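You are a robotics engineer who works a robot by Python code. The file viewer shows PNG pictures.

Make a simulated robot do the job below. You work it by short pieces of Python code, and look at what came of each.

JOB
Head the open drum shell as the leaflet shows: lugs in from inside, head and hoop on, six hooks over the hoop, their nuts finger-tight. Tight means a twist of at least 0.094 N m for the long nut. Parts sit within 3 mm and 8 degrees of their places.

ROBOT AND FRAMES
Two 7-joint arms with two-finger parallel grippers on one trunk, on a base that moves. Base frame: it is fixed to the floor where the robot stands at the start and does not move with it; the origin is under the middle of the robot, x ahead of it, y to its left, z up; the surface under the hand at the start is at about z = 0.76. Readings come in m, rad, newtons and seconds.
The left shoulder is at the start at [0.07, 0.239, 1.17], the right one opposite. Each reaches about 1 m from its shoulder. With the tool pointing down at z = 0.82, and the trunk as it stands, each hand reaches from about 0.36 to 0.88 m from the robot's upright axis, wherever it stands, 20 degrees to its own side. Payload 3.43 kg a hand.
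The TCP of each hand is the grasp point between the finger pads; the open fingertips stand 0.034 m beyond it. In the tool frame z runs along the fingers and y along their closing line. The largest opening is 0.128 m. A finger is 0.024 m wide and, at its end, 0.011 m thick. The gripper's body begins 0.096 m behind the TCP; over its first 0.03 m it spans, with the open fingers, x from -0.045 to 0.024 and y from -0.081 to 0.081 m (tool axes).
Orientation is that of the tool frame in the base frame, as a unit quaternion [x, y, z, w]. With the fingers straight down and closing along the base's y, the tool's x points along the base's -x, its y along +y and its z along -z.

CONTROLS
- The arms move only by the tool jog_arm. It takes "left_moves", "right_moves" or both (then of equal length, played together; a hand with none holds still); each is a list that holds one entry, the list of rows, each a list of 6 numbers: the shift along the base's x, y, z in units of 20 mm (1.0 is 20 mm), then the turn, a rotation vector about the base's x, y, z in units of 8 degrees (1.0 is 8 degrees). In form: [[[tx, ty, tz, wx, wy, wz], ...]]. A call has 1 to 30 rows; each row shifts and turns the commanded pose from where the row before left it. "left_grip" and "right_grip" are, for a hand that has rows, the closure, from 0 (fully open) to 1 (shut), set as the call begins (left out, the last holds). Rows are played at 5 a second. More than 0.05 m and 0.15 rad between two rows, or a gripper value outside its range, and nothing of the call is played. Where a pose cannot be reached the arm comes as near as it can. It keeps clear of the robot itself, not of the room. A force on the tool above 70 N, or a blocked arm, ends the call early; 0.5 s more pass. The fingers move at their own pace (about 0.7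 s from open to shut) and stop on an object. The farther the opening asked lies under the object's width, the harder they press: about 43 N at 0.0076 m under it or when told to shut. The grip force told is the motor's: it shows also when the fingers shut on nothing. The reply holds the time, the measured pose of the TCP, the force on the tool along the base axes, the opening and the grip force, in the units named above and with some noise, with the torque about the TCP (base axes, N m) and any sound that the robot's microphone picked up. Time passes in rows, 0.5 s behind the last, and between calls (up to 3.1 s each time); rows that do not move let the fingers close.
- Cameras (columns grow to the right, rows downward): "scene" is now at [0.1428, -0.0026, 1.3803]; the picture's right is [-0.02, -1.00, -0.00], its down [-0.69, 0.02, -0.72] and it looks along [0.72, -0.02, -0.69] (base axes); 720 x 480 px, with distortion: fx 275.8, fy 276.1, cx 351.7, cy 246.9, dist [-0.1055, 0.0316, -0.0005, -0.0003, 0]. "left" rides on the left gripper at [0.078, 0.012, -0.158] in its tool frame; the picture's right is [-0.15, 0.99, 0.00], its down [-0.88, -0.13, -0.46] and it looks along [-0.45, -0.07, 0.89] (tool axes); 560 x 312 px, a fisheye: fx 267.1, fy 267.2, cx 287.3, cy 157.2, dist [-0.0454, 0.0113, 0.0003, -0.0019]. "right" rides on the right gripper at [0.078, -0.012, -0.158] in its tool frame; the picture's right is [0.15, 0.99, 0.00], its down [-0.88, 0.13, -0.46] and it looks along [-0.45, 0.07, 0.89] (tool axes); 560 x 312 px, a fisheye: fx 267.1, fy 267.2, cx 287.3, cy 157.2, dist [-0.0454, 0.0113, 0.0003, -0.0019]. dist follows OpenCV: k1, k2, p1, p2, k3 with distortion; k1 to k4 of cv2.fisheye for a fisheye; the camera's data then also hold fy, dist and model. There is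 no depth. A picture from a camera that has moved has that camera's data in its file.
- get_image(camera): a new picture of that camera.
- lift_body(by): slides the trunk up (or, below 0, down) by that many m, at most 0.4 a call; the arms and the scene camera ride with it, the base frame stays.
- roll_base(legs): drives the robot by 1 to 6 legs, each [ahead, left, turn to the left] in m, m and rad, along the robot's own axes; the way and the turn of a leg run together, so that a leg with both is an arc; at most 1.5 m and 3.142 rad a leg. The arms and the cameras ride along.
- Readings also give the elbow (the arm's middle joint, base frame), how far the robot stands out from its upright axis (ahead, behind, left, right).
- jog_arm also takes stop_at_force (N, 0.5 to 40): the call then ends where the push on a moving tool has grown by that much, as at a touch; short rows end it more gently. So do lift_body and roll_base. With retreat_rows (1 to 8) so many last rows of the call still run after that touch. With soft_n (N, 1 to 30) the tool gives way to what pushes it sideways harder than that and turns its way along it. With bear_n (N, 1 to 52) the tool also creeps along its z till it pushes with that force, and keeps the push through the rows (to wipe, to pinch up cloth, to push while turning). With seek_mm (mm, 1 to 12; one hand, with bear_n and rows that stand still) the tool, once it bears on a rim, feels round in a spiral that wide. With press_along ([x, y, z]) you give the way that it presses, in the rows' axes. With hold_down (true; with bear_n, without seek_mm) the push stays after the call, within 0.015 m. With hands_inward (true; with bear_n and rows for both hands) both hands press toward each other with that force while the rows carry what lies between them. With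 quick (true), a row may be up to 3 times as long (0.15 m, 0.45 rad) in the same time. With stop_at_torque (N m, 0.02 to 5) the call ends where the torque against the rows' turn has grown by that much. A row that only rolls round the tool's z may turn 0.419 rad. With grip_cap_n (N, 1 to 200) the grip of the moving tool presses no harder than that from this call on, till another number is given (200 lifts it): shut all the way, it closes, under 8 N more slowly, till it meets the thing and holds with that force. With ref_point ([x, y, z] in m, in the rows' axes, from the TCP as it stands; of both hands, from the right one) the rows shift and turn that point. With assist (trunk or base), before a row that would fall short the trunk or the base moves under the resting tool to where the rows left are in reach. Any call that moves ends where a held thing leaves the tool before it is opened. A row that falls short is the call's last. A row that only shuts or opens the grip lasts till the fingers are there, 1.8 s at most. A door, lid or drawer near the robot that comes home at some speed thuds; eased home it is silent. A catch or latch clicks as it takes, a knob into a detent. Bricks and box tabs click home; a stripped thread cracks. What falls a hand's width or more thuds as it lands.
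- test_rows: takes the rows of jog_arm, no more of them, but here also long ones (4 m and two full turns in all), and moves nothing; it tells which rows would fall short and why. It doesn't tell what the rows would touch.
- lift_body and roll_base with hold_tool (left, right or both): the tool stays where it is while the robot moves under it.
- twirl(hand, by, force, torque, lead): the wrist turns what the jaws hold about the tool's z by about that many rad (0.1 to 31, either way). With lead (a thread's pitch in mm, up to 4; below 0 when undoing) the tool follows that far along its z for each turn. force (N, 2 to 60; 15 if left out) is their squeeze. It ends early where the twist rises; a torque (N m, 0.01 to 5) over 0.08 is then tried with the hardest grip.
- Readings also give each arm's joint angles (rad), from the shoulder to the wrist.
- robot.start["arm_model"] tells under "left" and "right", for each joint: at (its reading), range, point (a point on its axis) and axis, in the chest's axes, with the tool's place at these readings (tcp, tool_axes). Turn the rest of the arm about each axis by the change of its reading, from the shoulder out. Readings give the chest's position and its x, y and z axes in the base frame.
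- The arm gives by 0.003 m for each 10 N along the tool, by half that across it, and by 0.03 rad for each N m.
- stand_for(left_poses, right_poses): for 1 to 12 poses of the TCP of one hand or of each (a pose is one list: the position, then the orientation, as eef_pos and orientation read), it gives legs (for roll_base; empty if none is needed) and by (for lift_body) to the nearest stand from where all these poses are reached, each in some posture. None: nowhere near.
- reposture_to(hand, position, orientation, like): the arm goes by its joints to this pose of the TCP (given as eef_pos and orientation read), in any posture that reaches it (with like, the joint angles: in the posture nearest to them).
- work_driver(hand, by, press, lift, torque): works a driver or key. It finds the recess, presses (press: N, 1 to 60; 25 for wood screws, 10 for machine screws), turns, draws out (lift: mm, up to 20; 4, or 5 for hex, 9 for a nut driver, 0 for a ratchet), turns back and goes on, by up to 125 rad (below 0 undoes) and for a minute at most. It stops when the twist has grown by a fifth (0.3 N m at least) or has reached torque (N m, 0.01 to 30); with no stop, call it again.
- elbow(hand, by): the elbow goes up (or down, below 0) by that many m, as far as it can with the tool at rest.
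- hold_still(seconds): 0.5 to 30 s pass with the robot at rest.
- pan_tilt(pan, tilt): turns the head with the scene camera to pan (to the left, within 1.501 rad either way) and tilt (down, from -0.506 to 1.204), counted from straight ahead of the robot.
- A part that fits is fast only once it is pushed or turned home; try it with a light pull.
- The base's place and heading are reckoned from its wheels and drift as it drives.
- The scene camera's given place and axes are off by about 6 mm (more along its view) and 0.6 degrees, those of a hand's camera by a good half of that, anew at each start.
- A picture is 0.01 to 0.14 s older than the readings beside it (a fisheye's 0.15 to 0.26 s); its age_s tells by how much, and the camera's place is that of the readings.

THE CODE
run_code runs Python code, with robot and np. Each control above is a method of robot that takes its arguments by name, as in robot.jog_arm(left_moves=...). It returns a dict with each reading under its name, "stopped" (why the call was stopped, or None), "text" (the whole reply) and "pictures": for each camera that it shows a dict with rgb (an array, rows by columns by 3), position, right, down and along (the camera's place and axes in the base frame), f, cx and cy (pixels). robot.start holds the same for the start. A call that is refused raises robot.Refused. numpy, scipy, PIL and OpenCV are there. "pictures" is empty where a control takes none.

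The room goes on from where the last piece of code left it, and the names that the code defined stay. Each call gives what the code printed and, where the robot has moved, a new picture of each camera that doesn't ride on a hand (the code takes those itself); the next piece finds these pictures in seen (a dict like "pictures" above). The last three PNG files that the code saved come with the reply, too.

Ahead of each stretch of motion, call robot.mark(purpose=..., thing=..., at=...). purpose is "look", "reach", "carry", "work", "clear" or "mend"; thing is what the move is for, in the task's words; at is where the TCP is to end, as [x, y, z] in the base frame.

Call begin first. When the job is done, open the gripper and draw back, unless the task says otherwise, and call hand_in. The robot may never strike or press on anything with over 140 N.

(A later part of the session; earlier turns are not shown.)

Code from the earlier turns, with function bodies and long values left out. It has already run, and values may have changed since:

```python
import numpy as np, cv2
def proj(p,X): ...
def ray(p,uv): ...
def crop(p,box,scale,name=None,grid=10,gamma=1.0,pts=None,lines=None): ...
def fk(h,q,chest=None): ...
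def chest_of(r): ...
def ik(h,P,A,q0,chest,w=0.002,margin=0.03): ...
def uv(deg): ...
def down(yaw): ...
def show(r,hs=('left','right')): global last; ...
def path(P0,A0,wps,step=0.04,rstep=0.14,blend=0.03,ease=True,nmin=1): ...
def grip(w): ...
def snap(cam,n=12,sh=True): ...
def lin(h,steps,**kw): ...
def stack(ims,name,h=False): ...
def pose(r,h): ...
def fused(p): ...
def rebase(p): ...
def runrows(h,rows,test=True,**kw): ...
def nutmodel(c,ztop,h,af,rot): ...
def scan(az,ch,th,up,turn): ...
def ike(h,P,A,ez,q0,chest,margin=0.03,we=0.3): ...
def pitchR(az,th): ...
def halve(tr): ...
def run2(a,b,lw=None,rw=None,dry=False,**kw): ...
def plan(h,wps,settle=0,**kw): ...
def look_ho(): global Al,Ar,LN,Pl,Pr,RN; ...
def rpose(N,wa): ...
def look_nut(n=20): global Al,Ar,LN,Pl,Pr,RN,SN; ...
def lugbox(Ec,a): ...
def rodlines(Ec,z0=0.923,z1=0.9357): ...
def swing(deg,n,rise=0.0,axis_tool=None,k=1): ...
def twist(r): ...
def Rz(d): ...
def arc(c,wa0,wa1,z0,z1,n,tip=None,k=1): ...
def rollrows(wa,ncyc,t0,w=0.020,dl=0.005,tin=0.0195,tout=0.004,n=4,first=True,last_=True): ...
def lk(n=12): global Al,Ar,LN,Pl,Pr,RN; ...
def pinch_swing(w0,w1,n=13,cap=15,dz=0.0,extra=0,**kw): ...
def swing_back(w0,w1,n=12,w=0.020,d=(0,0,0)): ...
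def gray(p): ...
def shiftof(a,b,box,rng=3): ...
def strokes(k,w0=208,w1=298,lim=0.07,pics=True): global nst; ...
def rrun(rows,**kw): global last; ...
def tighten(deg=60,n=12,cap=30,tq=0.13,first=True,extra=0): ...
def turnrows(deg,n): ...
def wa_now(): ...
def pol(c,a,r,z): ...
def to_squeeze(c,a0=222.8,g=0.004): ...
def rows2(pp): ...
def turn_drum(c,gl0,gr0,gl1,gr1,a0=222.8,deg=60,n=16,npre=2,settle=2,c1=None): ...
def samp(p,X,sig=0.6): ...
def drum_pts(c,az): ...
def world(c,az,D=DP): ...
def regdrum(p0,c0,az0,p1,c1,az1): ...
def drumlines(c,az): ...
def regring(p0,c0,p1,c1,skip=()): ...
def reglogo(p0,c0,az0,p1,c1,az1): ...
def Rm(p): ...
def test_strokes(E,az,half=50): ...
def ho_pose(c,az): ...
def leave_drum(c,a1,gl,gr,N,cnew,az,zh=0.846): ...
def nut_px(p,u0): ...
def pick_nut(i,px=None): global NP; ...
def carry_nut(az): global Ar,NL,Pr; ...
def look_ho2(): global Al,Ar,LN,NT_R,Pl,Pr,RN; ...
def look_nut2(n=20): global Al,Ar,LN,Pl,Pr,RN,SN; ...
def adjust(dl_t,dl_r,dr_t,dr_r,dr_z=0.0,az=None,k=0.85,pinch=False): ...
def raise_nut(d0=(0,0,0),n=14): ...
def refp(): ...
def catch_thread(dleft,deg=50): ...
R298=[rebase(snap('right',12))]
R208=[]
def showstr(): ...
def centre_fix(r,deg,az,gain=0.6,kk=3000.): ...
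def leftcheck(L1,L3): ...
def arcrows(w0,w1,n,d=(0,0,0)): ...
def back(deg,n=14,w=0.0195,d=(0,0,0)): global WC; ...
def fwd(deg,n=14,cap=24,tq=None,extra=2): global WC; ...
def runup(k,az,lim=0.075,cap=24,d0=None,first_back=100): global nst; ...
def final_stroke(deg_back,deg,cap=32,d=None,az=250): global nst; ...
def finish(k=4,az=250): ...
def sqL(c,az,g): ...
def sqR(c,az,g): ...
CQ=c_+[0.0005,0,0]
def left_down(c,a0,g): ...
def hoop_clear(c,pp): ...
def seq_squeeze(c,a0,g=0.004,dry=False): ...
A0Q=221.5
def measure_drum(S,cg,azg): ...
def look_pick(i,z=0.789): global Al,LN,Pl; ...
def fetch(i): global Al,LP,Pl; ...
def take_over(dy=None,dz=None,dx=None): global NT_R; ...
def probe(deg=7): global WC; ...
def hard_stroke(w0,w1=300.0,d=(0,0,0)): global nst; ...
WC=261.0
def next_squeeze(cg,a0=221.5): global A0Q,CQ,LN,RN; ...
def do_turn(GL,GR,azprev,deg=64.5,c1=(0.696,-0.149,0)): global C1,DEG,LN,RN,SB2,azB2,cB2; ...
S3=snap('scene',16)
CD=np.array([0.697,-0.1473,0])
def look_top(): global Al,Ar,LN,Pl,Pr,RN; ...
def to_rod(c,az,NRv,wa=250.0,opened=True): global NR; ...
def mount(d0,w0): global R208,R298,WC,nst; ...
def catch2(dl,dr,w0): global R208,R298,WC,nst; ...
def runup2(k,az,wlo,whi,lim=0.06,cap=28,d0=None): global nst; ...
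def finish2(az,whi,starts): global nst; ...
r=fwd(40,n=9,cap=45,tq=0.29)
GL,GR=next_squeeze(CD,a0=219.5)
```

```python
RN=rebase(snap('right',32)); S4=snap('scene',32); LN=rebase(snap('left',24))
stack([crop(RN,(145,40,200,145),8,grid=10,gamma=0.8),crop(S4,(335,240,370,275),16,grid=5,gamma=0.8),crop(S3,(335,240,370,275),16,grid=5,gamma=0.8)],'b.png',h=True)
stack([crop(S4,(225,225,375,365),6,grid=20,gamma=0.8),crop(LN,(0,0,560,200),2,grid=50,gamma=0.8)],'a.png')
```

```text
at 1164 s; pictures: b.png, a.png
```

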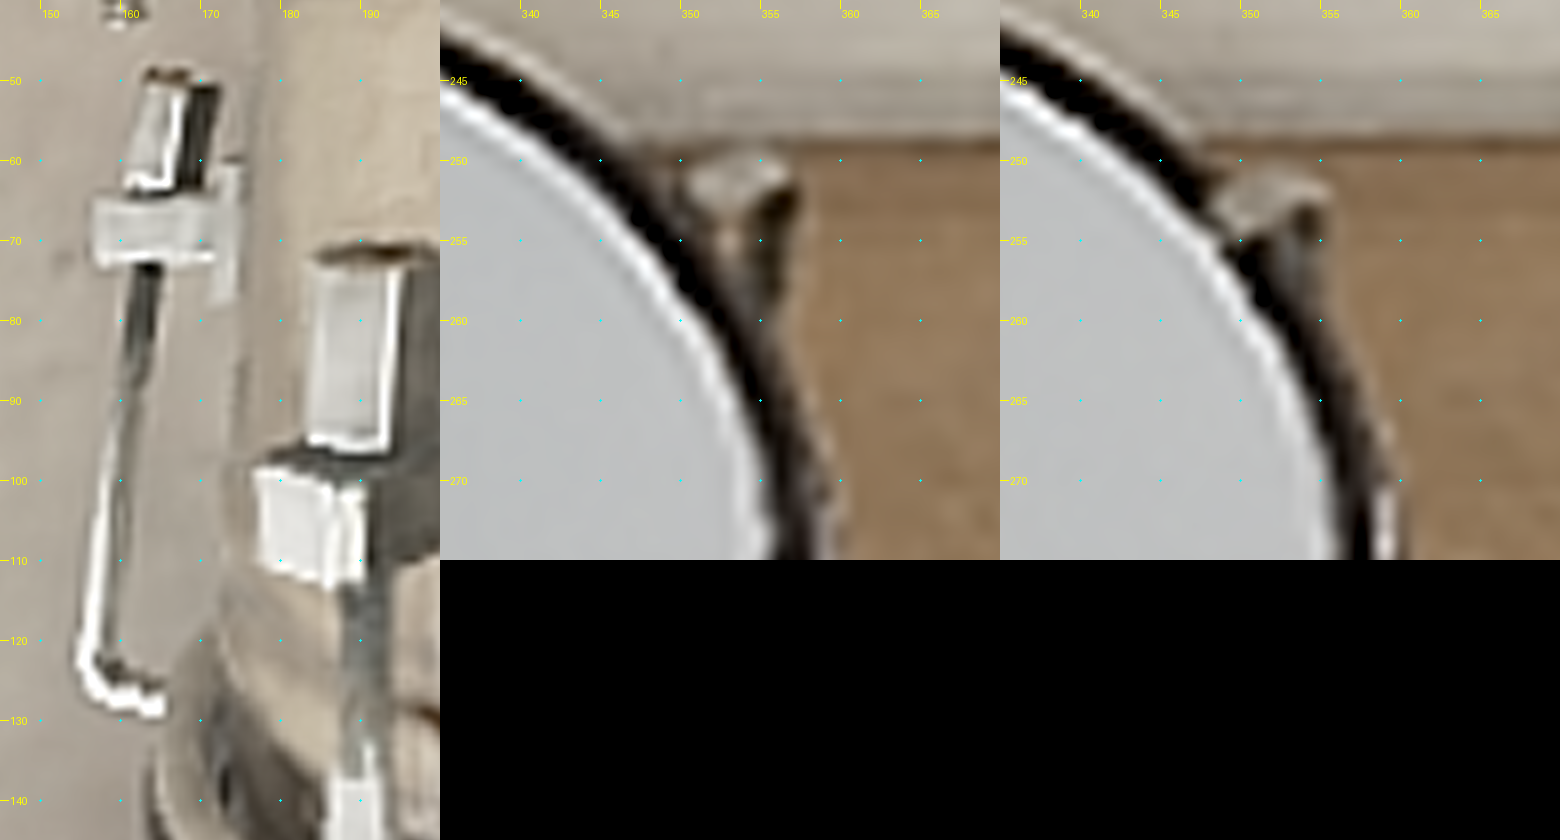

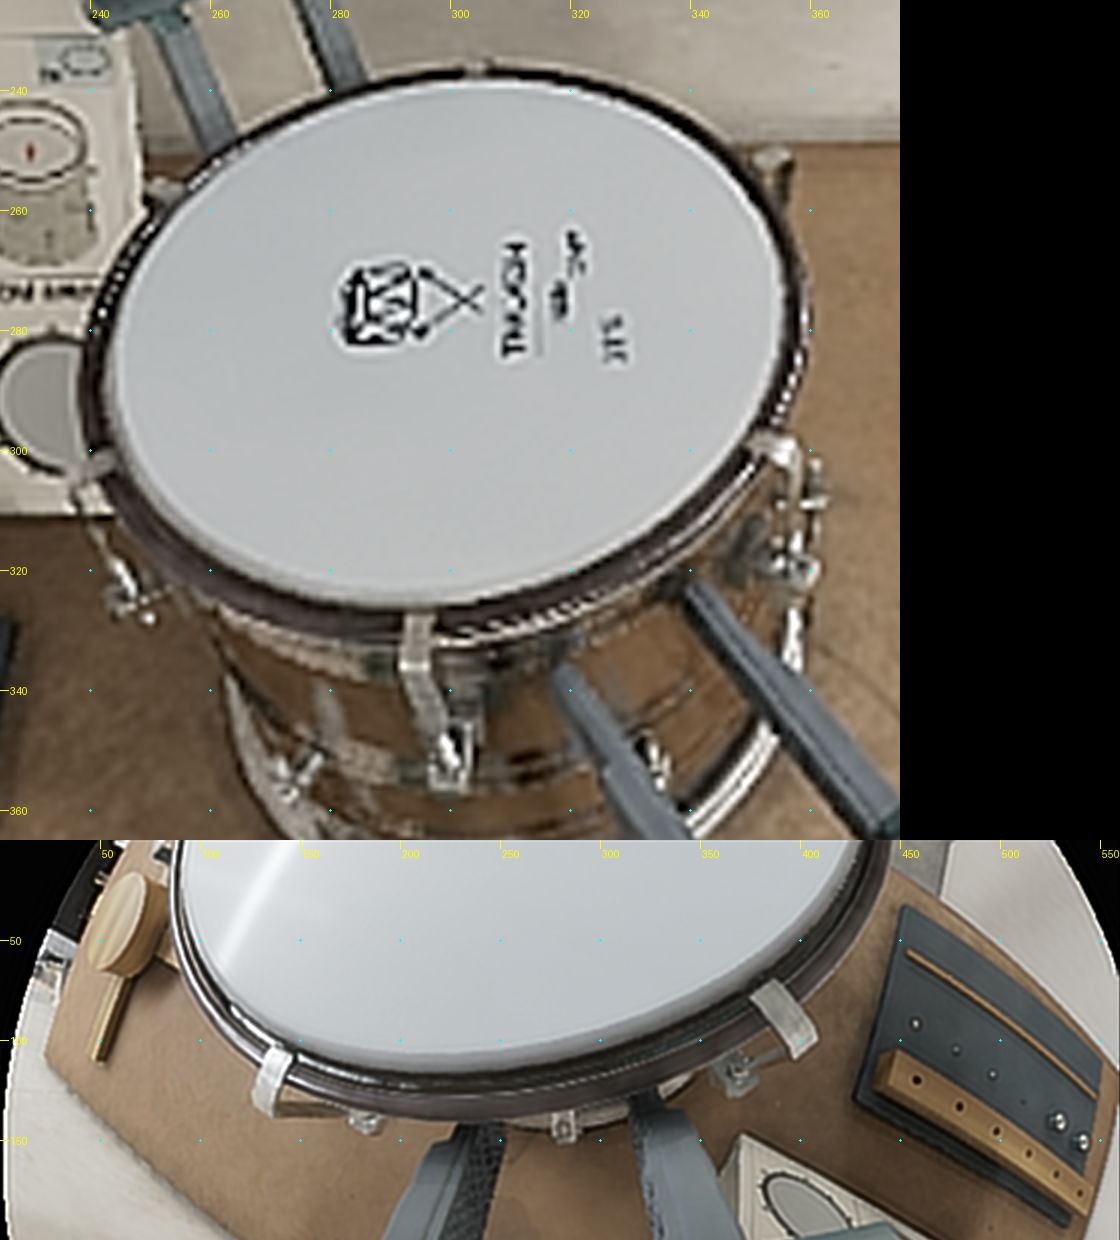

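```python
R3a=RN
def rawpic(p):
    q=dict(p); 
    if 'raw' in p:
        for k in ('position','right','down','along'): q[k]=p['raw'][k]
    return q
H3=pol(CD,307.5,0.156,0.985)
ims=[]
for i in range(len(R208)):
    p=rawpic(R208[i]); u=proj(p,H3)[0]
    if i==0: print(u)
    ims.append(crop(p,(u[0]-18,u[1]-45,u[0]+18,u[1]+40),5,grid=10,gamma=0.8))
stack(ims[:7],'a.png',h=True); stack(ims[7:],'b.png',h=True); print(len(ims))
ims=[]
for i in range(0,len(R298)):
    p=rawpic(R298[i]); u=proj(p,H3)[0]
    if i==0: print(u)
    ims.append(crop(p,(u[0]-30,u[1]-70,u[0]+30,u[1]+70),2.5,grid=20,gamma=0.8))
stack([ims[i] for i in (0,2,7,10,13,15,16,17,18,19,20) if i<len(ims)],'c.png',h=True); print(len(ims))
```

```text
[258.252  140.5345]
14
[ 99.8849 227.3341]
21
at 1164 s; pictures: a.png, b.png, c.png
```

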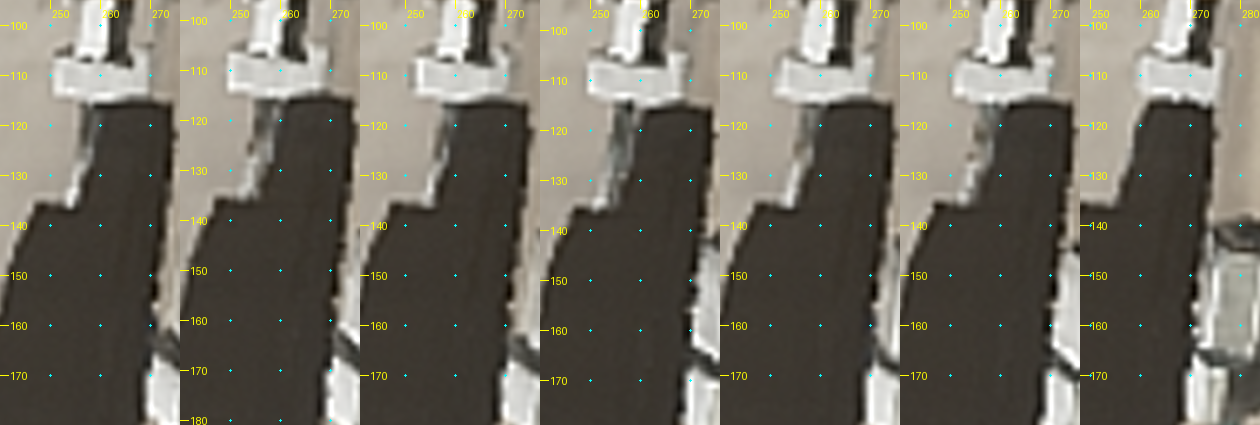

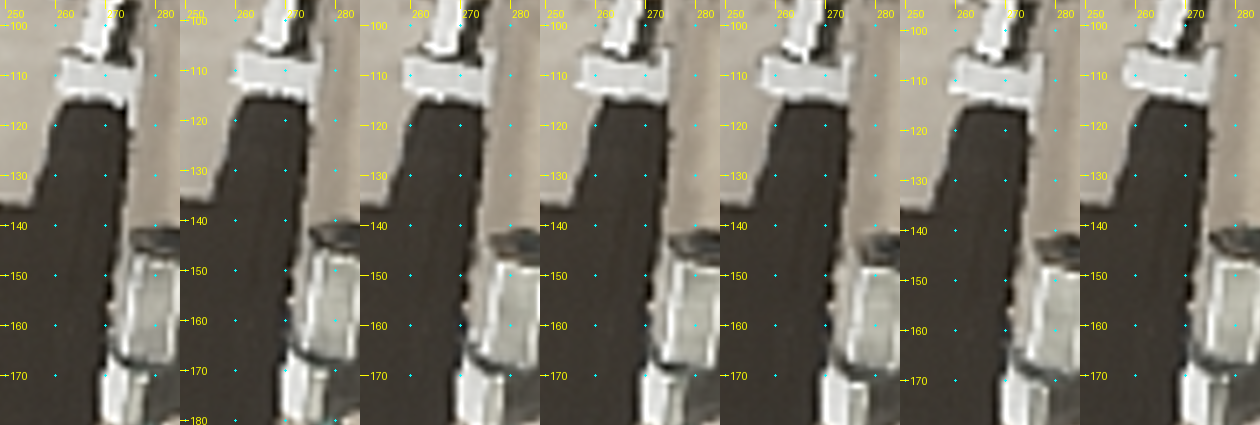

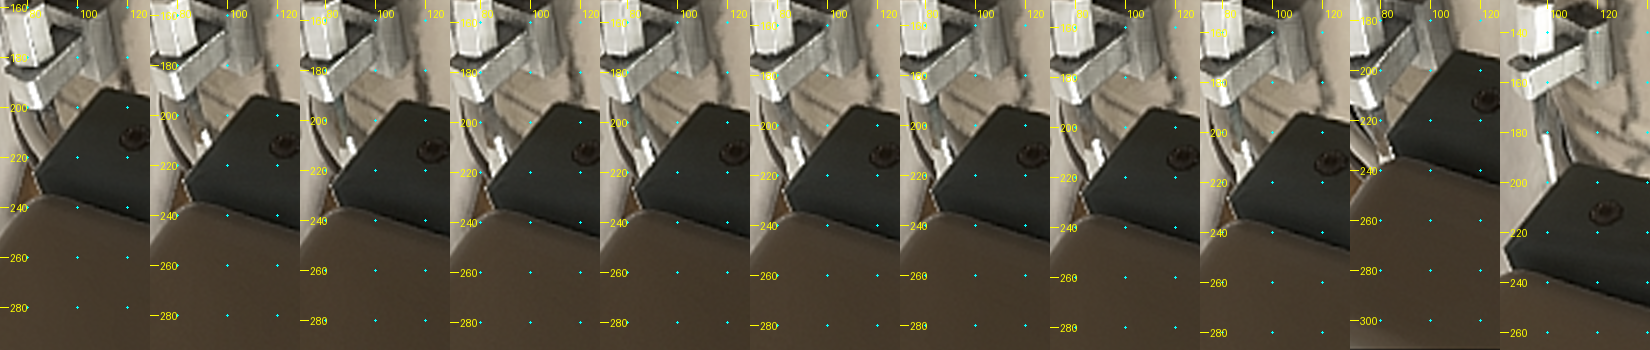

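```python
pics={k:v for k,v in globals().items() if isinstance(v,dict) and 'rgb' in v and 'position' in v}
print(len(pics)); print([(k,v.get('cam')) for k,v in pics.items()])
stack([crop(LN,(115,85,205,160),8,grid=10,gamma=0.7),crop(LN,(345,55,425,135),8,grid=10,gamma=0.7)],'b.png',h=True)
```

```text
124
[('p', 'right'), ('S0', None), ('L0', None), ('R0', None), ('S1', 'scene'), ('L1', 'left'), ('R1', None), ('S2', 'scene'), ('L2', 'left'), ('L3', 'left'), ('S3', 'scene'), ('L4', None), ('S4', 'scene'), ('L4s', None), ('R4', 'right'), ('L1s', None), ('L5', 'left'), ('L6', 'left'), ('L7', 'left'), ('S7', 'scene'), ('R7', 'right'), ('L8', 'left'), ('L9', 'left'), ('S9', 'scene'), ('R9', 'right'), ('L', 'left'), ('Lg', 'left'), ('Lc', 'left'), ('Rr', 'right'), ('Sc', 'scene'), ('LD', 'left'), ('R8', 'right'), ('S8', 'scene'), ('L10', 'left'), ('R10', 'right'), ('S10', 'scene'), ('L11', 'left'), ('R11', 'right'), ('S11', 'scene'), ('L12', 'left'), ('R12', 'right'), ('S12', 'scene'), ('L13', 'left'), ('R13', 'right'), ('L14', 'left'), ('R14', 'right'), ('S14', 'scene'), ('L15', 'left'), ('R15', 'right'), ('S15', 'scene'), ('S16', 'scene'), ('L16', 'left'), ('R16', 'right'), ('S17', 'scene'), ('L17', 'left'), ('R17', 'right'), ('S18', 'scene'), ('L18', 'left'), ('R18', 'right'), ('L19', 'left'), ('R19', 'right'), ('S20', 'scene'), ('L20', 'left'), ('R20', 'right'), ('S21', 'scene'), ('L21', 'left'), ('R21', 'right'), ('S22', 'scene'), ('L22', 'left'), ('R22', 'right'), ('S23', 'scene'), ('L23', 'left'), ('R23', 'right'), ('S24', 'scene'), ('L24', 'left'), ('R24', 'right'), ('L25', 'left'), ('R25', 'right'), ('L26', 'left'), ('R26', 'right'), ('S27', 'scene'), ('L27', 'left'), ('R27', 'right'), ('S28', 'scene'), ('L28', 'left'), ('R28', 'right'), ('S29', 'scene'), ('L29', 'left'),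 ('R29', 'right'), ('S30', 'scene'), ('L30', 'left'), ('L31', 'left'), ('L32', 'left'), ('S33', 'scene'), ('L33', 'left'), ('S34', 'scene'), ('L34', 'left'), ('S35', 'scene'), ('L35', 'left'), ('LH', 'left'), ('SH', 'scene'), ('LH2', 'left'), ('S', 'scene'), ('Sn', 'scene'), ('Sa', 'scene'), ('LN', 'left'), ('LN2', 'left'), ('RN', 'right'), ('SN', 'scene'), ('LNr', 'left'), ('a_', 'left'), ('b_', 'left'), ('RA', 'right'), ('RB', 'right'), ('RC', 'right'), ('R2', 'right'), ('R3', 'right'), ('SA', 'scene'), ('SB', 'scene'), ('SREF', 'scene'), ('LP', 'left'), ('SA2', 'scene'), ('SB2', 'scene'), ('R3a', 'right')]
at 1164 s; pictures: b.png
```

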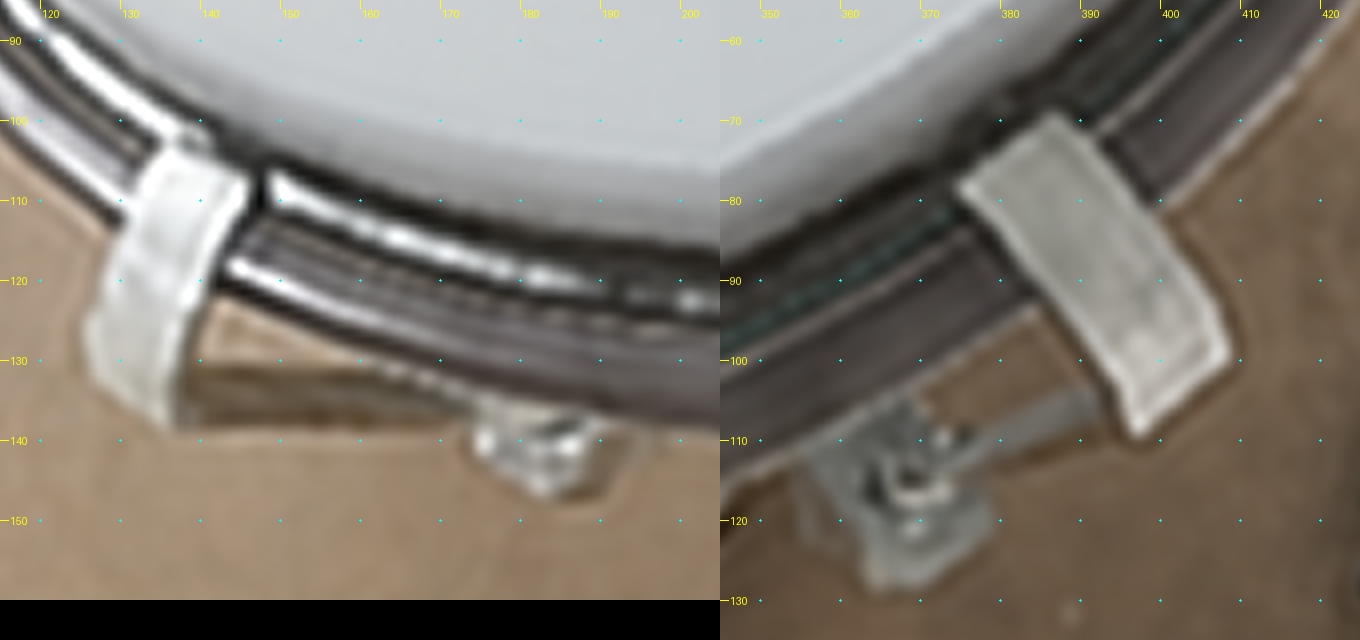

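```python
Ra=RN; La=LN; Sa_=S4
r=robot.hold_still(seconds=30); show(r)
Rb=rebase(snap('right',32)); Lb=rebase(snap('left',24)); Sb_=snap('scene',32)
print('hook4 rod',shiftof(Ra,Rb,(183,150,197,180)),'lug4',shiftof(Ra,Rb,(176,94,200,114)),'hook3 top',shiftof(Ra,Rb,(152,112,167,132)),'lug3',shiftof(Ra,Rb,(154,62,174,76)))
print('hook2',shiftof(La,Lb,(124,100,148,140)),'hook1',shiftof(La,Lb,(373,68,410,110)),'hoop',shiftof(La,Lb,(200,110,240,145)))
stack([crop(Ra,(145,40,225,200),5,grid=10,gamma=0.8),crop(Rb,(145,40,225,200),5,grid=10,gamma=0.8),crop(Sa_,(340,285,370,325),12,grid=5,gamma=0.8),crop(Sb_,(340,285,370,325),12,grid=5,gamma=0.8)],'b.png',h=True)
```

```text
t=1193.8 stop=None
 left P=[ 0.8208 -0.0461  0.9844] z=[-0.329 -0.273 -0.904] x=[-0.7   -0.572  0.428] F=[0.7, 0.3, 1.0] T=[-0.01, 0.03, -0.02] w=0.0493 gf=0.1 q=[1.302, 0.347, -1.312, 0.742, 1.641, -1.744, 0.974] elb=[0.5649, 0.0769, 1.2351]
 right P=[ 0.5662 -0.2547  0.9598] z=[0.768 0.64  0.   ] x=[-0.003  0.004 -1.   ] F=[0.1, -0.4, -0.4] T=[-0.02, -0.02, 0.02] w=0.0494 gf=0.0 q=[0.024, 0.476, -1.063, 2.133, -1.096, -0.569, 1.306] elb=[0.2693, -0.7206, 0.9423]
hook4 rod (0.98, np.float64(0.8), np.float64(-0.2)) lug4 (0.982, np.float64(1.1), np.float64(-0.3)) hook3 top (0.917, np.float64(0.5), np.float64(-0.2)) lug3 (0.945, np.float64(0.5), np.float64(-0.1))
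hook2 (0.982, np.float64(0.3), np.float64(0.8)) hook1 (0.993, np.float64(0.9), np.float64(1.0)) hoop (0.963, np.float64(1.0), np.float64(1.0))
at 1194 s; pictures: scene, b.png
```

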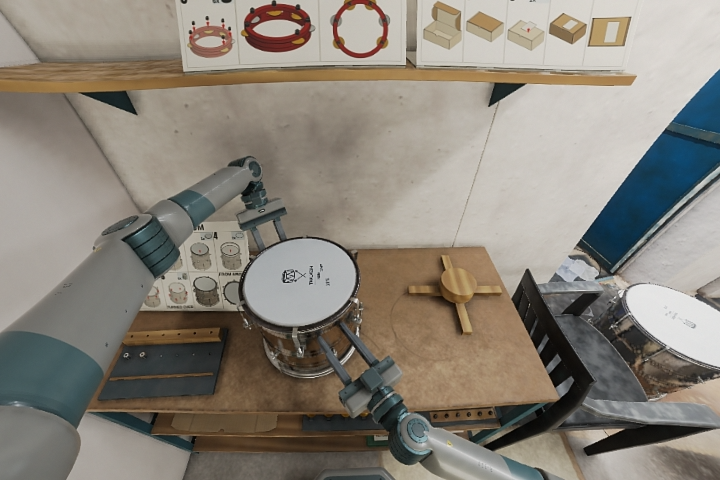

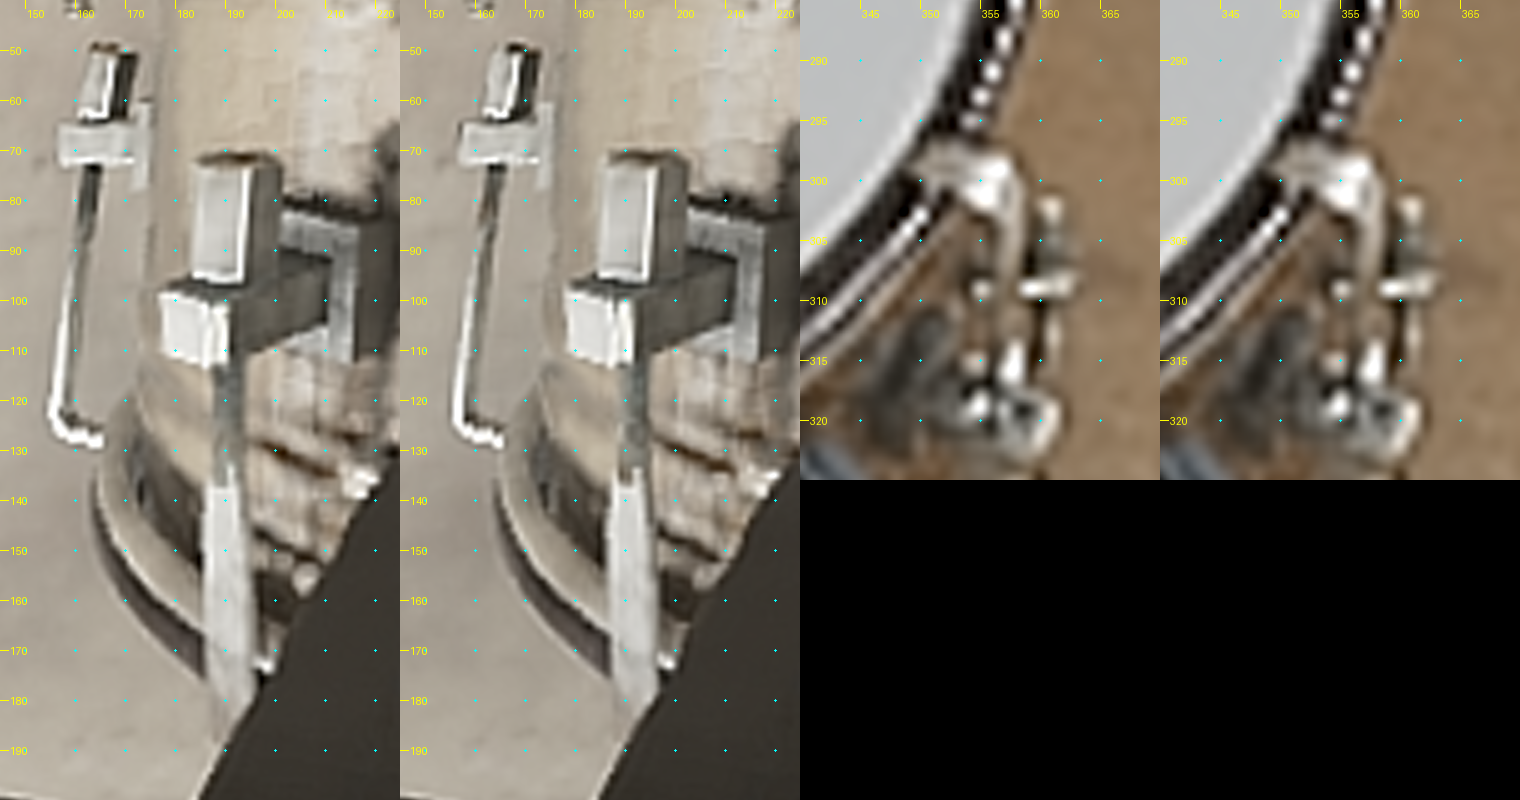

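```python
cN,azN=measure_drum(Sb_,CD,186)
def onrad(p,u,c,az):
    o=np.array(p['position']); d=np.array(ray(p,np.array(u,float))).ravel()[-3:]; n=uv(az+90); t=((np.r_[c[:2],0]-o)@n)/(d@n); X=o+t*d
    return round(float((X-c)[:2]@uv(az)[:2]),4),round(float(X[2]),4)
for az in (306,307.5,309):
    print(az,[(k,onrad(Rb,u,cN,az)) for k,u in dict(tip=(165.5,128.5),bend=(156.5,125),eye=(163.5,72),lugend=(157,68),nutbot=(168.3,50)).items()])
crop(Rb,(145,40,200,160),9,name='b.png',grid=10,gamma=0.8,lines=[[pol(cN,a,r_,z_) for a in range(250,330,2)] for r_,z_ in ((0.1495,1.012),(0.141,1.025))]+lugbox(pol(cN,307.5,0.157,0),307.5))
```

```text
drum [ 0.6986 -0.1472  0.    ] 0.98 logo [ 0.6989 -0.1494  0.    ] az 186.6 0.93
306 [('tip', (0.1556, 1.0261)), ('bend', (0.1694, 1.0221)), ('eye', (0.1585, 0.9481)), ('lugend', (0.1681, 0.9431)), ('nutbot', (0.1532, 0.9193))]
307.5 [('tip', (0.1572, 1.0279)), ('bend', (0.1714, 1.0239)), ('eye', (0.1602, 0.9489)), ('lugend', (0.1701, 0.9438)), ('nutbot', (0.1548, 0.9197))]
309 [('tip', (0.159, 1.0297)), ('bend', (0.1735, 1.0259)), ('eye', (0.1621, 0.9497)), ('lugend', (0.1722, 0.9447)), ('nutbot', (0.1566, 0.9201))]
at 1194 s; pictures: b.png
```

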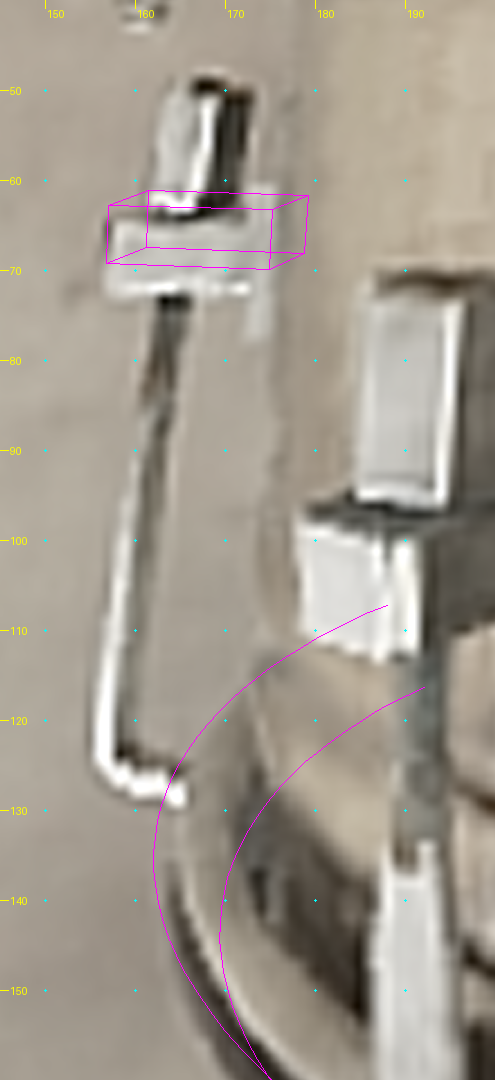

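```python
CD=np.array([0.6986,-0.1472,0]); A3=307.3
Pl0,Al0=pose(last,'left'); up,AU,dn=left_down(CQ,A0Q,0.004)
A1=down(A3); Pb=pol(CD,A3,0.194,1.039)
pp=path(Pl0,Al0,[(up,AU)],step=0.025)+path(up,AU,[(pol(CD,355,0.15,1.095),down(355)),(np.r_[Pb[:2],1.09],A1),(Pb,A1)],blend=0.025,step=0.035)[1:]
rows=rows2(pp)+[[0.]*6]*2; print(len(rows),robot.test_rows(left_moves=[rows])['text'])
ch=chest_of(last); q=np.array(last['left_joint angles'])
for P,A in pp[::2]+pp[-1:]:
    q,e_=ik('left',P,A,q,ch)[:2]; pts=fk('left',q,ch)[2]; print(np.round(P,3),np.round(q,2),np.round(pts[3],2),np.round(pts[5],2),round(e_,4))
```

```text
23 every row is in reach
[ 0.821 -0.046  0.984] [ 1.3   0.33 -1.31  0.7   1.64 -1.75  0.95] [0.57 0.07 1.24] [0.9  0.02 1.2 ] 0.0
[ 0.828 -0.04   1.018] [ 1.35  0.37 -1.32  0.81  1.62 -1.75  1.02] [0.56 0.09 1.25] [0.89 0.01 1.24] 0.0
[ 0.838 -0.032  1.061] [ 1.41  0.4  -1.33  0.9   1.59 -1.75  1.09] [0.56 0.1  1.28] [0.89 0.01 1.29] 0.0
[ 0.845 -0.026  1.092] [ 1.45  0.42 -1.33  0.95  1.56 -1.76  1.12] [0.56 0.11 1.3 ] [0.88 0.01 1.32] 0.0
[ 0.846 -0.06   1.093] [ 1.46  0.39 -1.35  1.02  1.53 -1.74  1.02] [0.57 0.1  1.3 ] [ 0.88 -0.04  1.33] 0.0
[ 0.847 -0.104  1.094] [ 1.47  0.34 -1.37  1.09  1.49 -1.71  0.88] [0.58 0.08 1.3 ] [ 0.87 -0.09  1.33] 0.0
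[ 0.848 -0.148  1.095] [ 1.48  0.29 -1.4   1.15  1.44 -1.68  0.73] [0.58 0.06 1.3 ] [ 0.85 -0.15  1.33] 0.0
[ 0.841 -0.192  1.094] [ 1.48  0.23 -1.41  1.18  1.43 -1.66  0.55] [0.59 0.03 1.3 ] [ 0.84 -0.19  1.33] 0.0
[ 0.831 -0.237  1.092] [ 1.48  0.17 -1.42  1.18  1.44 -1.66  0.36] [0.6  0.01 1.3 ] [ 0.83 -0.24  1.33] 0.0
[ 0.821 -0.282  1.091] [ 1.48  0.1  -1.44  1.17  1.44 -1.65  0.16] [ 0.6  -0.03  1.3 ] [ 0.82 -0.28  1.33] 0.0
[ 0.816 -0.302  1.054] [ 1.44  0.06 -1.47  1.15  1.41 -1.6   0.06] [ 0.6  -0.04  1.28] [ 0.82 -0.3   1.29] 0.0
[ 0.816 -0.302  1.039] [ 1.42  0.06 -1.48  1.14  1.4  -1.59  0.05] [ 0.6  -0.04  1.28] [ 0.82 -0.3   1.28] 0.0002
at 1194 s; pictures: scene
```

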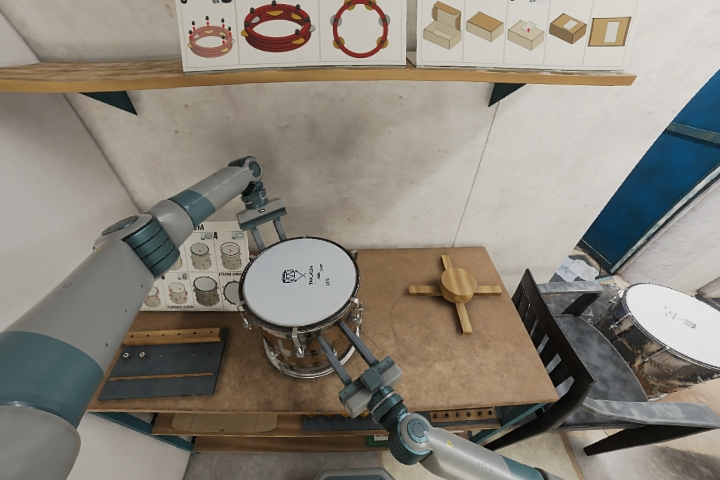

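```python
robot.mark(purpose='mend',thing='hook',at=[float(v) for v in Pb])
rows=rows2(pp)+[[0.]*6]*2
rows[0][:3]=[float(v) for v in np.array(rows[0][:3])+0.005*uv(39.5)/0.02]; rows[3][:3]=[float(v) for v in np.array(rows[3][:3])-0.005*uv(39.5)/0.02]
r=runrows('left',rows,left_grip=grip(0.003))
LM=rebase(snap('left',24)); RM=rebase(snap('right',24)); Pl,Al=fused(LM); print(Pl-Pb)
stack([crop(LM,(230,50,340,160),7,grid=10,gamma=0.7),crop(RM,(135,40,200,160),6.4,grid=10,gamma=0.8)],'b.png',h=True)
```

```text
t=1199.3 stop=None
 left P=[ 0.8173 -0.2996  1.0401] z=[ 0.001  0.002 -1.   ] x=[-0.609  0.793  0.001] F=[-0.3, -0.1, 0.0] T=[0.0, 0.0, 0.04] w=0.0030 gf=0.0 q=[1.431, 0.072, -1.492, 1.166, 1.412, -1.578, 0.075] elb=[0.6007, -0.0379, 1.2789]
[0.0012 0.0019 0.001 ]
at 1199 s; pictures: scene, b.png
```

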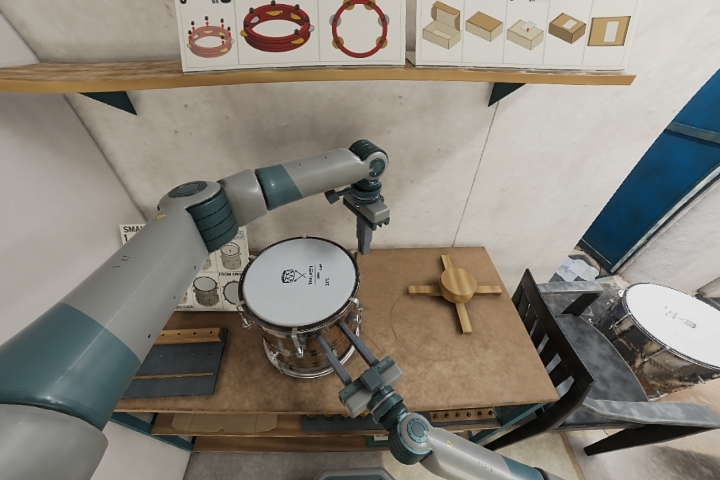

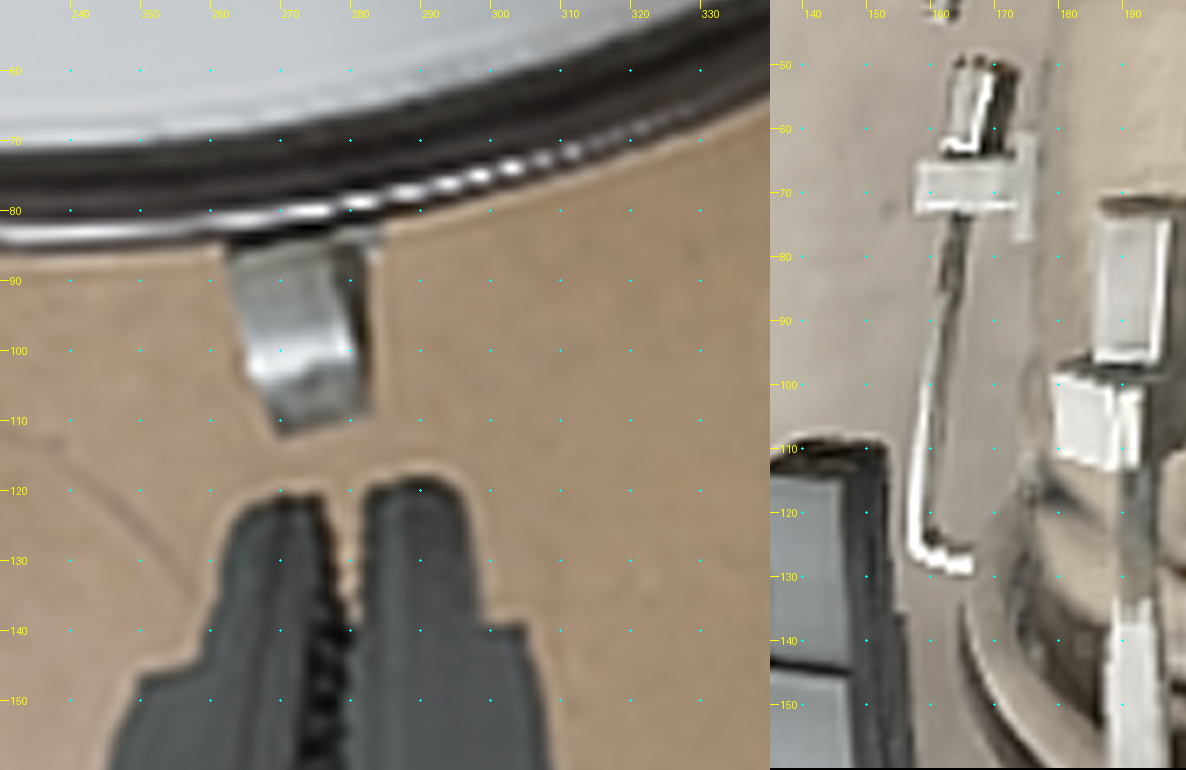

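```python
e_in=-uv(A3)
robot.mark(purpose='mend',thing='hook',at=[float(v) for v in Pl+0.019*e_in])
steps=[e_in*0.004]*2+[e_in*0.0015+[0,0,0.0004]]*7+[np.zeros(3)]*2
r=lin('left',steps,stop_at_force=5)
LM2=rebase(snap('left',24)); RM2=rebase(snap('right',24)); Pl2,Al2=fused(LM2); print('moved',(Pl2-Pl)@e_in,r.get('left_mean force'))
stack([crop(LM2,(230,60,340,170),7,grid=10,gamma=0.7),crop(RM2,(135,40,200,160),6.4,grid=10,gamma=0.8)],'b.png',h=True)
```

```text
t=1201.3 stop=stopped in row 8 (left hand): the force on the tool changed by as much as was asked; the commanded pose now lies on the row's line, as far along as the tool got
 left P=[ 0.8109 -0.2924  1.0414] z=[ 0.002 -0.001 -1.   ] x=[-0.611  0.791 -0.002] F=[3.0, -2.3, -0.1] T=[0.01, -0.02, 0.0] w=0.0032 gf=0.4 q=[1.428, 0.103, -1.487, 1.222, 1.408, -1.583, 0.098] elb=[0.597, -0.0209, 1.2793]
{'stopped in row 8 (left hand)': "the force on the tool changed by as much as was asked; the commanded pose now lies on the row's line, as far along as the tool got"}
moved 0.009699922840418713 None
at 1201 s; pictures: scene, b.png
```

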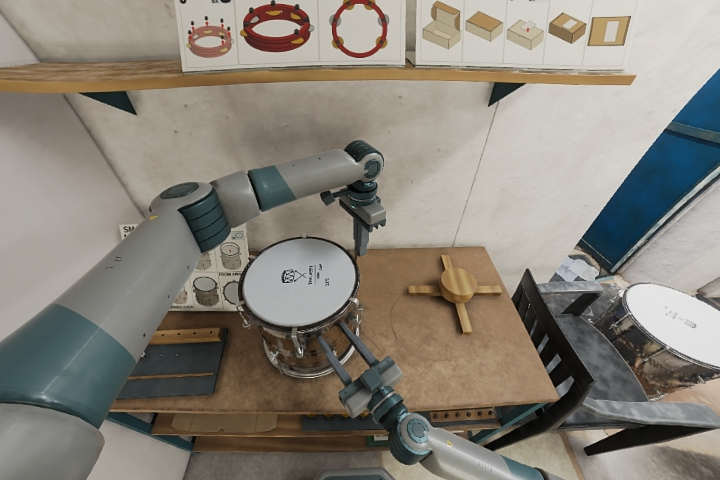

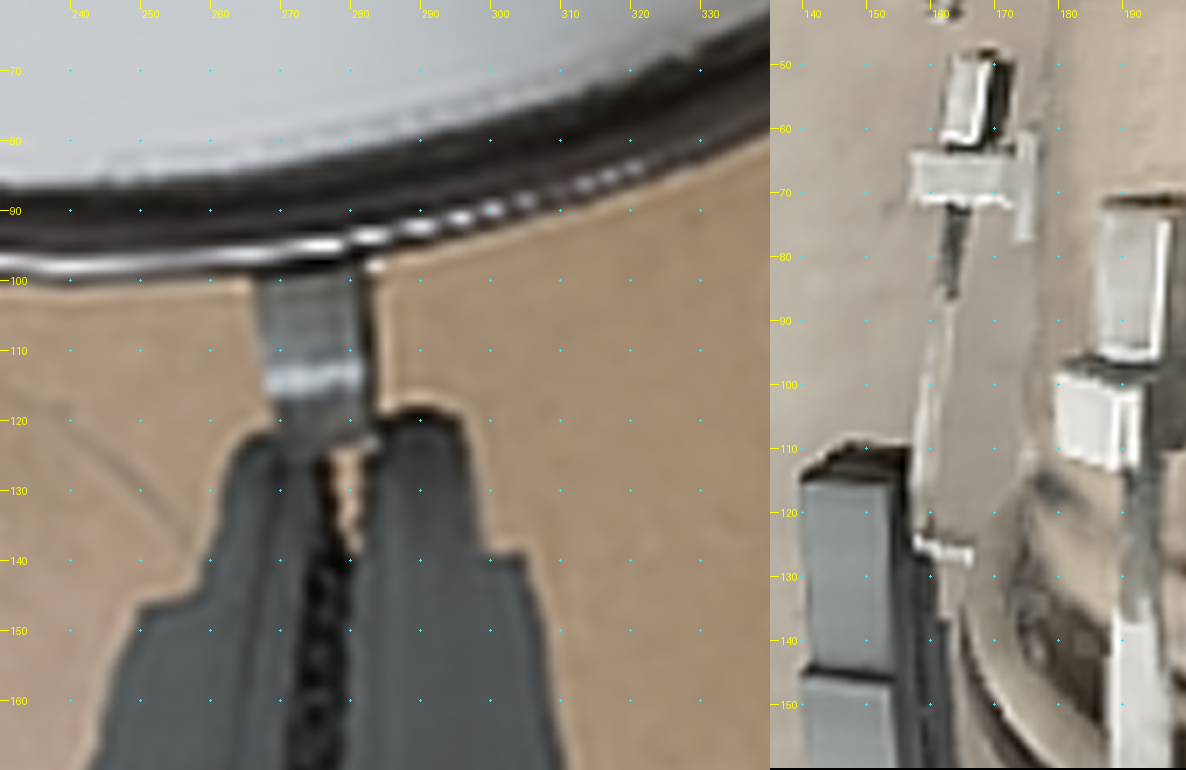

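```python
steps=[np.array([0,0,0.0015])]*4+[np.zeros(3)]*3
r=lin('left',steps)
LM3=rebase(snap('left',24)); RM3=rebase(snap('right',24)); Pl3,Al3=fused(LM3); print('moved',(Pl3-Pl)@e_in,Pl3[2],r.get('left_mean force'))
stack([crop(LM3,(230,60,340,170),7,grid=10,gamma=0.7),crop(RM3,(135,40,200,160),6.4,grid=10,gamma=0.8)],'b.png',h=True)
```

```text
t=1202.7 stop=None
 left P=[ 0.8107 -0.2916  1.0469] z=[ 0.002 -0.001 -1.   ] x=[-0.611  0.791 -0.002] F=[2.7, -1.9, -1.6] T=[-0.07, -0.07, -0.01] w=0.0032 gf=0.3 q=[1.435, 0.105, -1.482, 1.227, 1.414, -1.592, 0.099] elb=[0.5983, -0.0219, 1.2851]
moved 0.010609873707100436 1.0468022454331178 [1.64, -2.17, -1.07]
at 1203 s; pictures: scene, b.png
```

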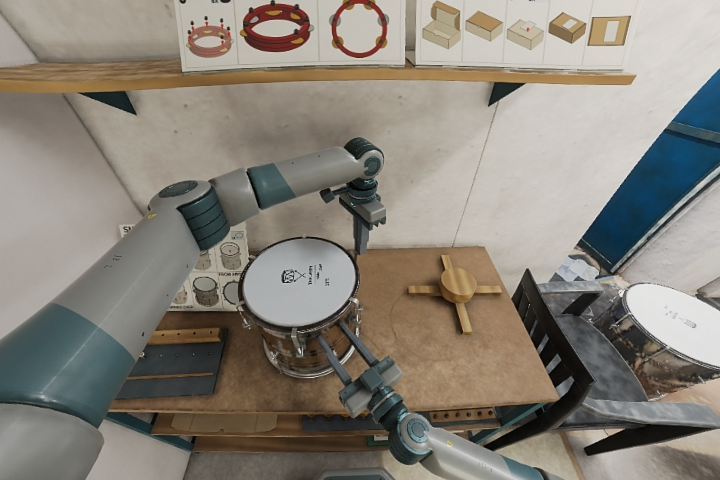

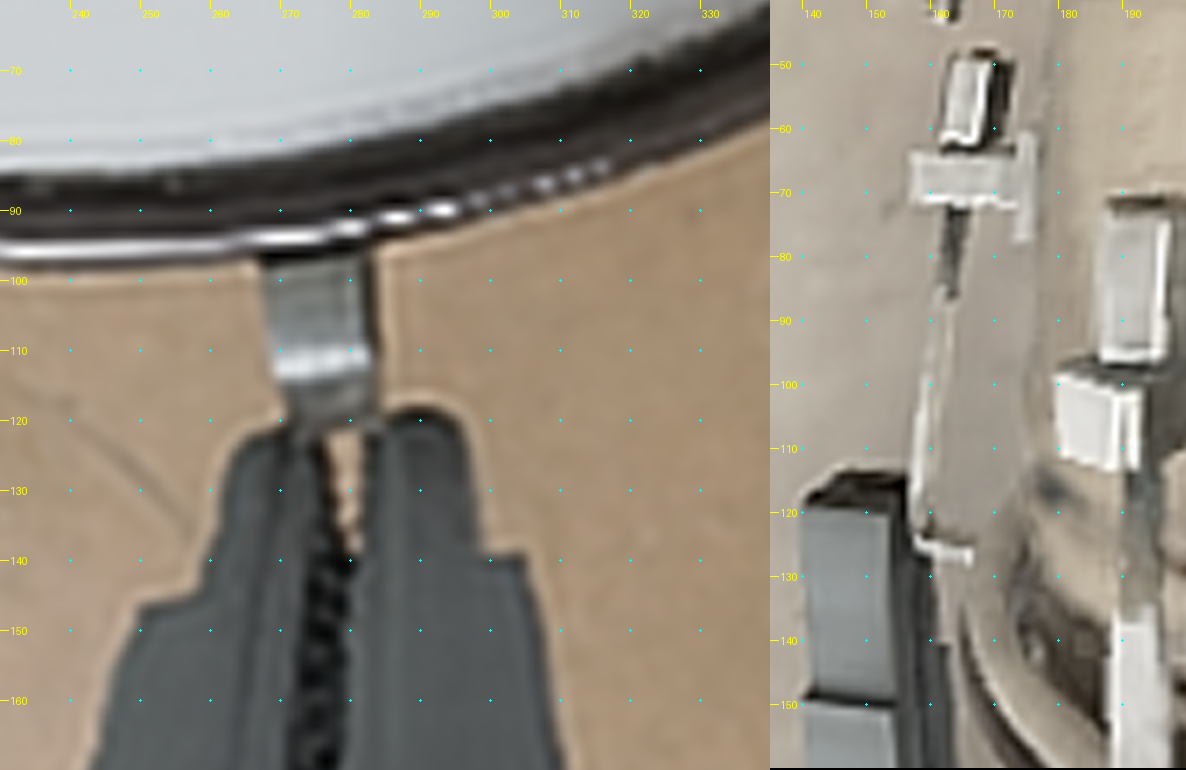

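```python
r=lin('left',[-e_in*0.001,np.zeros(3),np.zeros(3)],left_grip=grip(0.028))
LM4=rebase(snap('left',24)); RM4=rebase(snap('right',24)); Pl4,Al4=fused(LM4); print(Pl4,(Pl4-CD)[:2]@uv(A3)[:2],r.get('left_mean force'))
stack([crop(LM4,(230,60,340,170),7,grid=10,gamma=0.7),crop(RM4,(135,30,200,150),6.4,grid=10,gamma=0.8)],'b.png',h=True)
```

```text
t=1203.9 stop=None
 left P=[ 0.8107 -0.2914  1.0471] z=[ 0.002 -0.001 -1.   ] x=[-0.611  0.791 -0.002] F=[-0.4, 0.1, -0.3] T=[0.01, 0.0, 0.02] w=0.0280 gf=0.1 q=[1.435, 0.103, -1.482, 1.222, 1.414, -1.593, 0.096] elb=[0.6011, -0.0249, 1.2842]
[ 0.8103 -0.2914  1.047 ] 0.18241335956604113 [-0.43, 0.15, 0.14]
at 1204 s; pictures: scene, b.png
```

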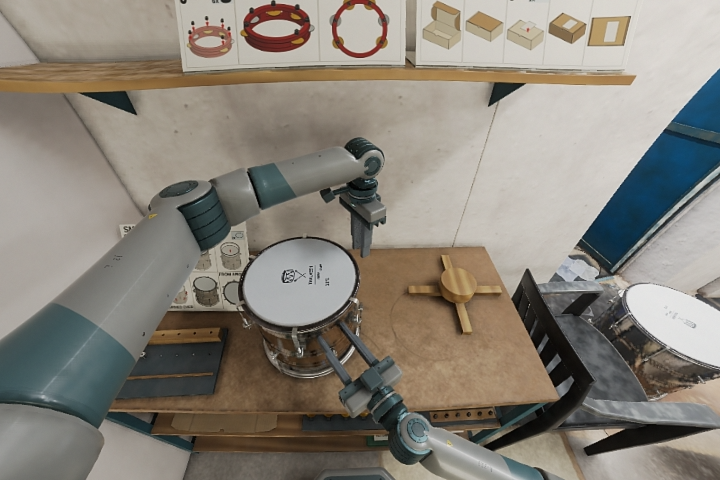

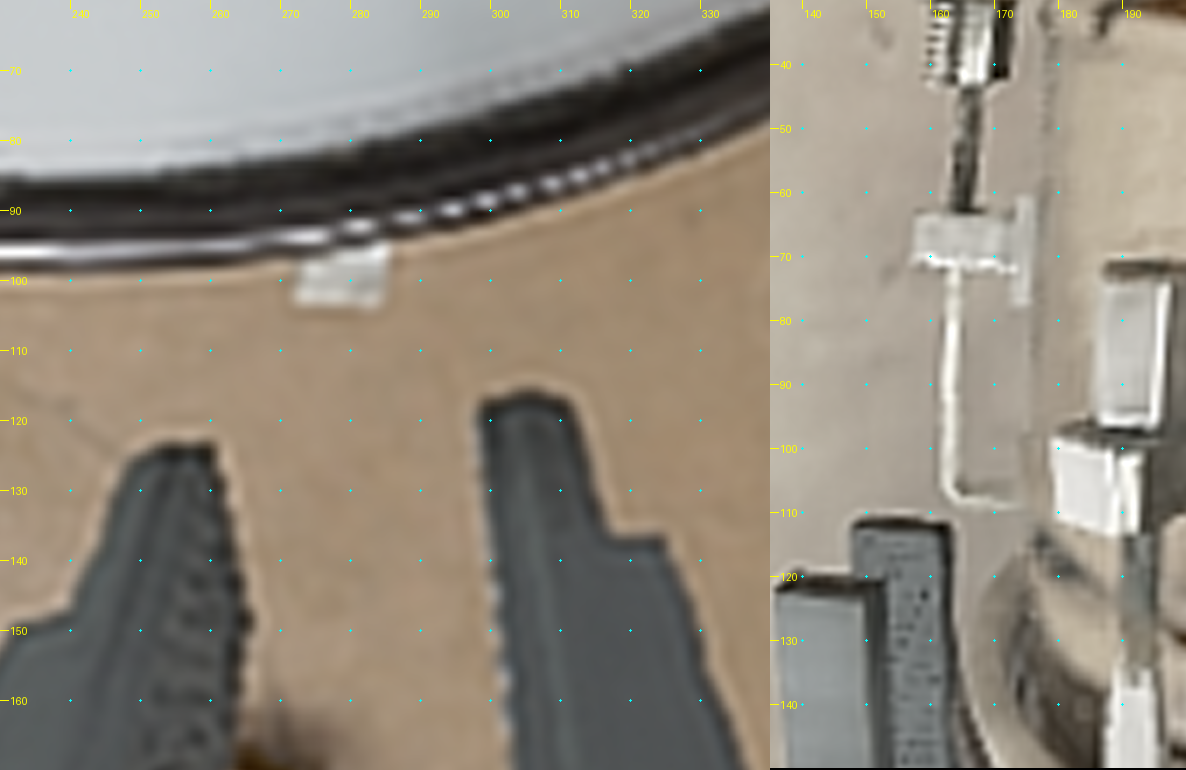

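```python
PG=pol(CD,A3,0.167,1.0195)+0.0003*uv(A3+90)*0
tan_off=(Pl4-CD)[:2]@uv(A3+90)[:2]; PG=PG+tan_off*uv(A3+90); print(tan_off)
robot.mark(purpose='mend',thing='hook',at=[float(v) for v in PG])
r=runrows('left',rows2(path(Pl4,Al4,[(np.r_[PG[:2],1.04],Al4),(PG,Al4)],step=0.008,blend=0.006))+[[0.]*6]*2,stop_at_force=4)
LM5=rebase(snap('left',20)); RM5=rebase(snap('right',20)); Pl5,Al5=fused(LM5); print(Pl5-PG)
stack([crop(LM5,(230,80,340,190),7,grid=10,gamma=0.7),crop(RM5,(135,30,200,150),6.4,grid=10,gamma=0.8)],'b.png',h=True)
```

```text
0.0015056351596176368
t=1206.0 stop=None
 left P=[ 0.8019 -0.28    1.0193] z=[ 0.002 -0.001 -1.   ] x=[-0.611  0.791 -0.002] F=[0.2, -0.2, -0.5] T=[0.0, -0.01, -0.01] w=0.0280 gf=0.0 q=[1.393, 0.14, -1.494, 1.271, 1.382, -1.566, 0.112] elb=[0.5918, -0.0109, 1.2641]
[ 0.0009 -0.0007 -0.0005]
at 1206 s; pictures: scene, b.png
```

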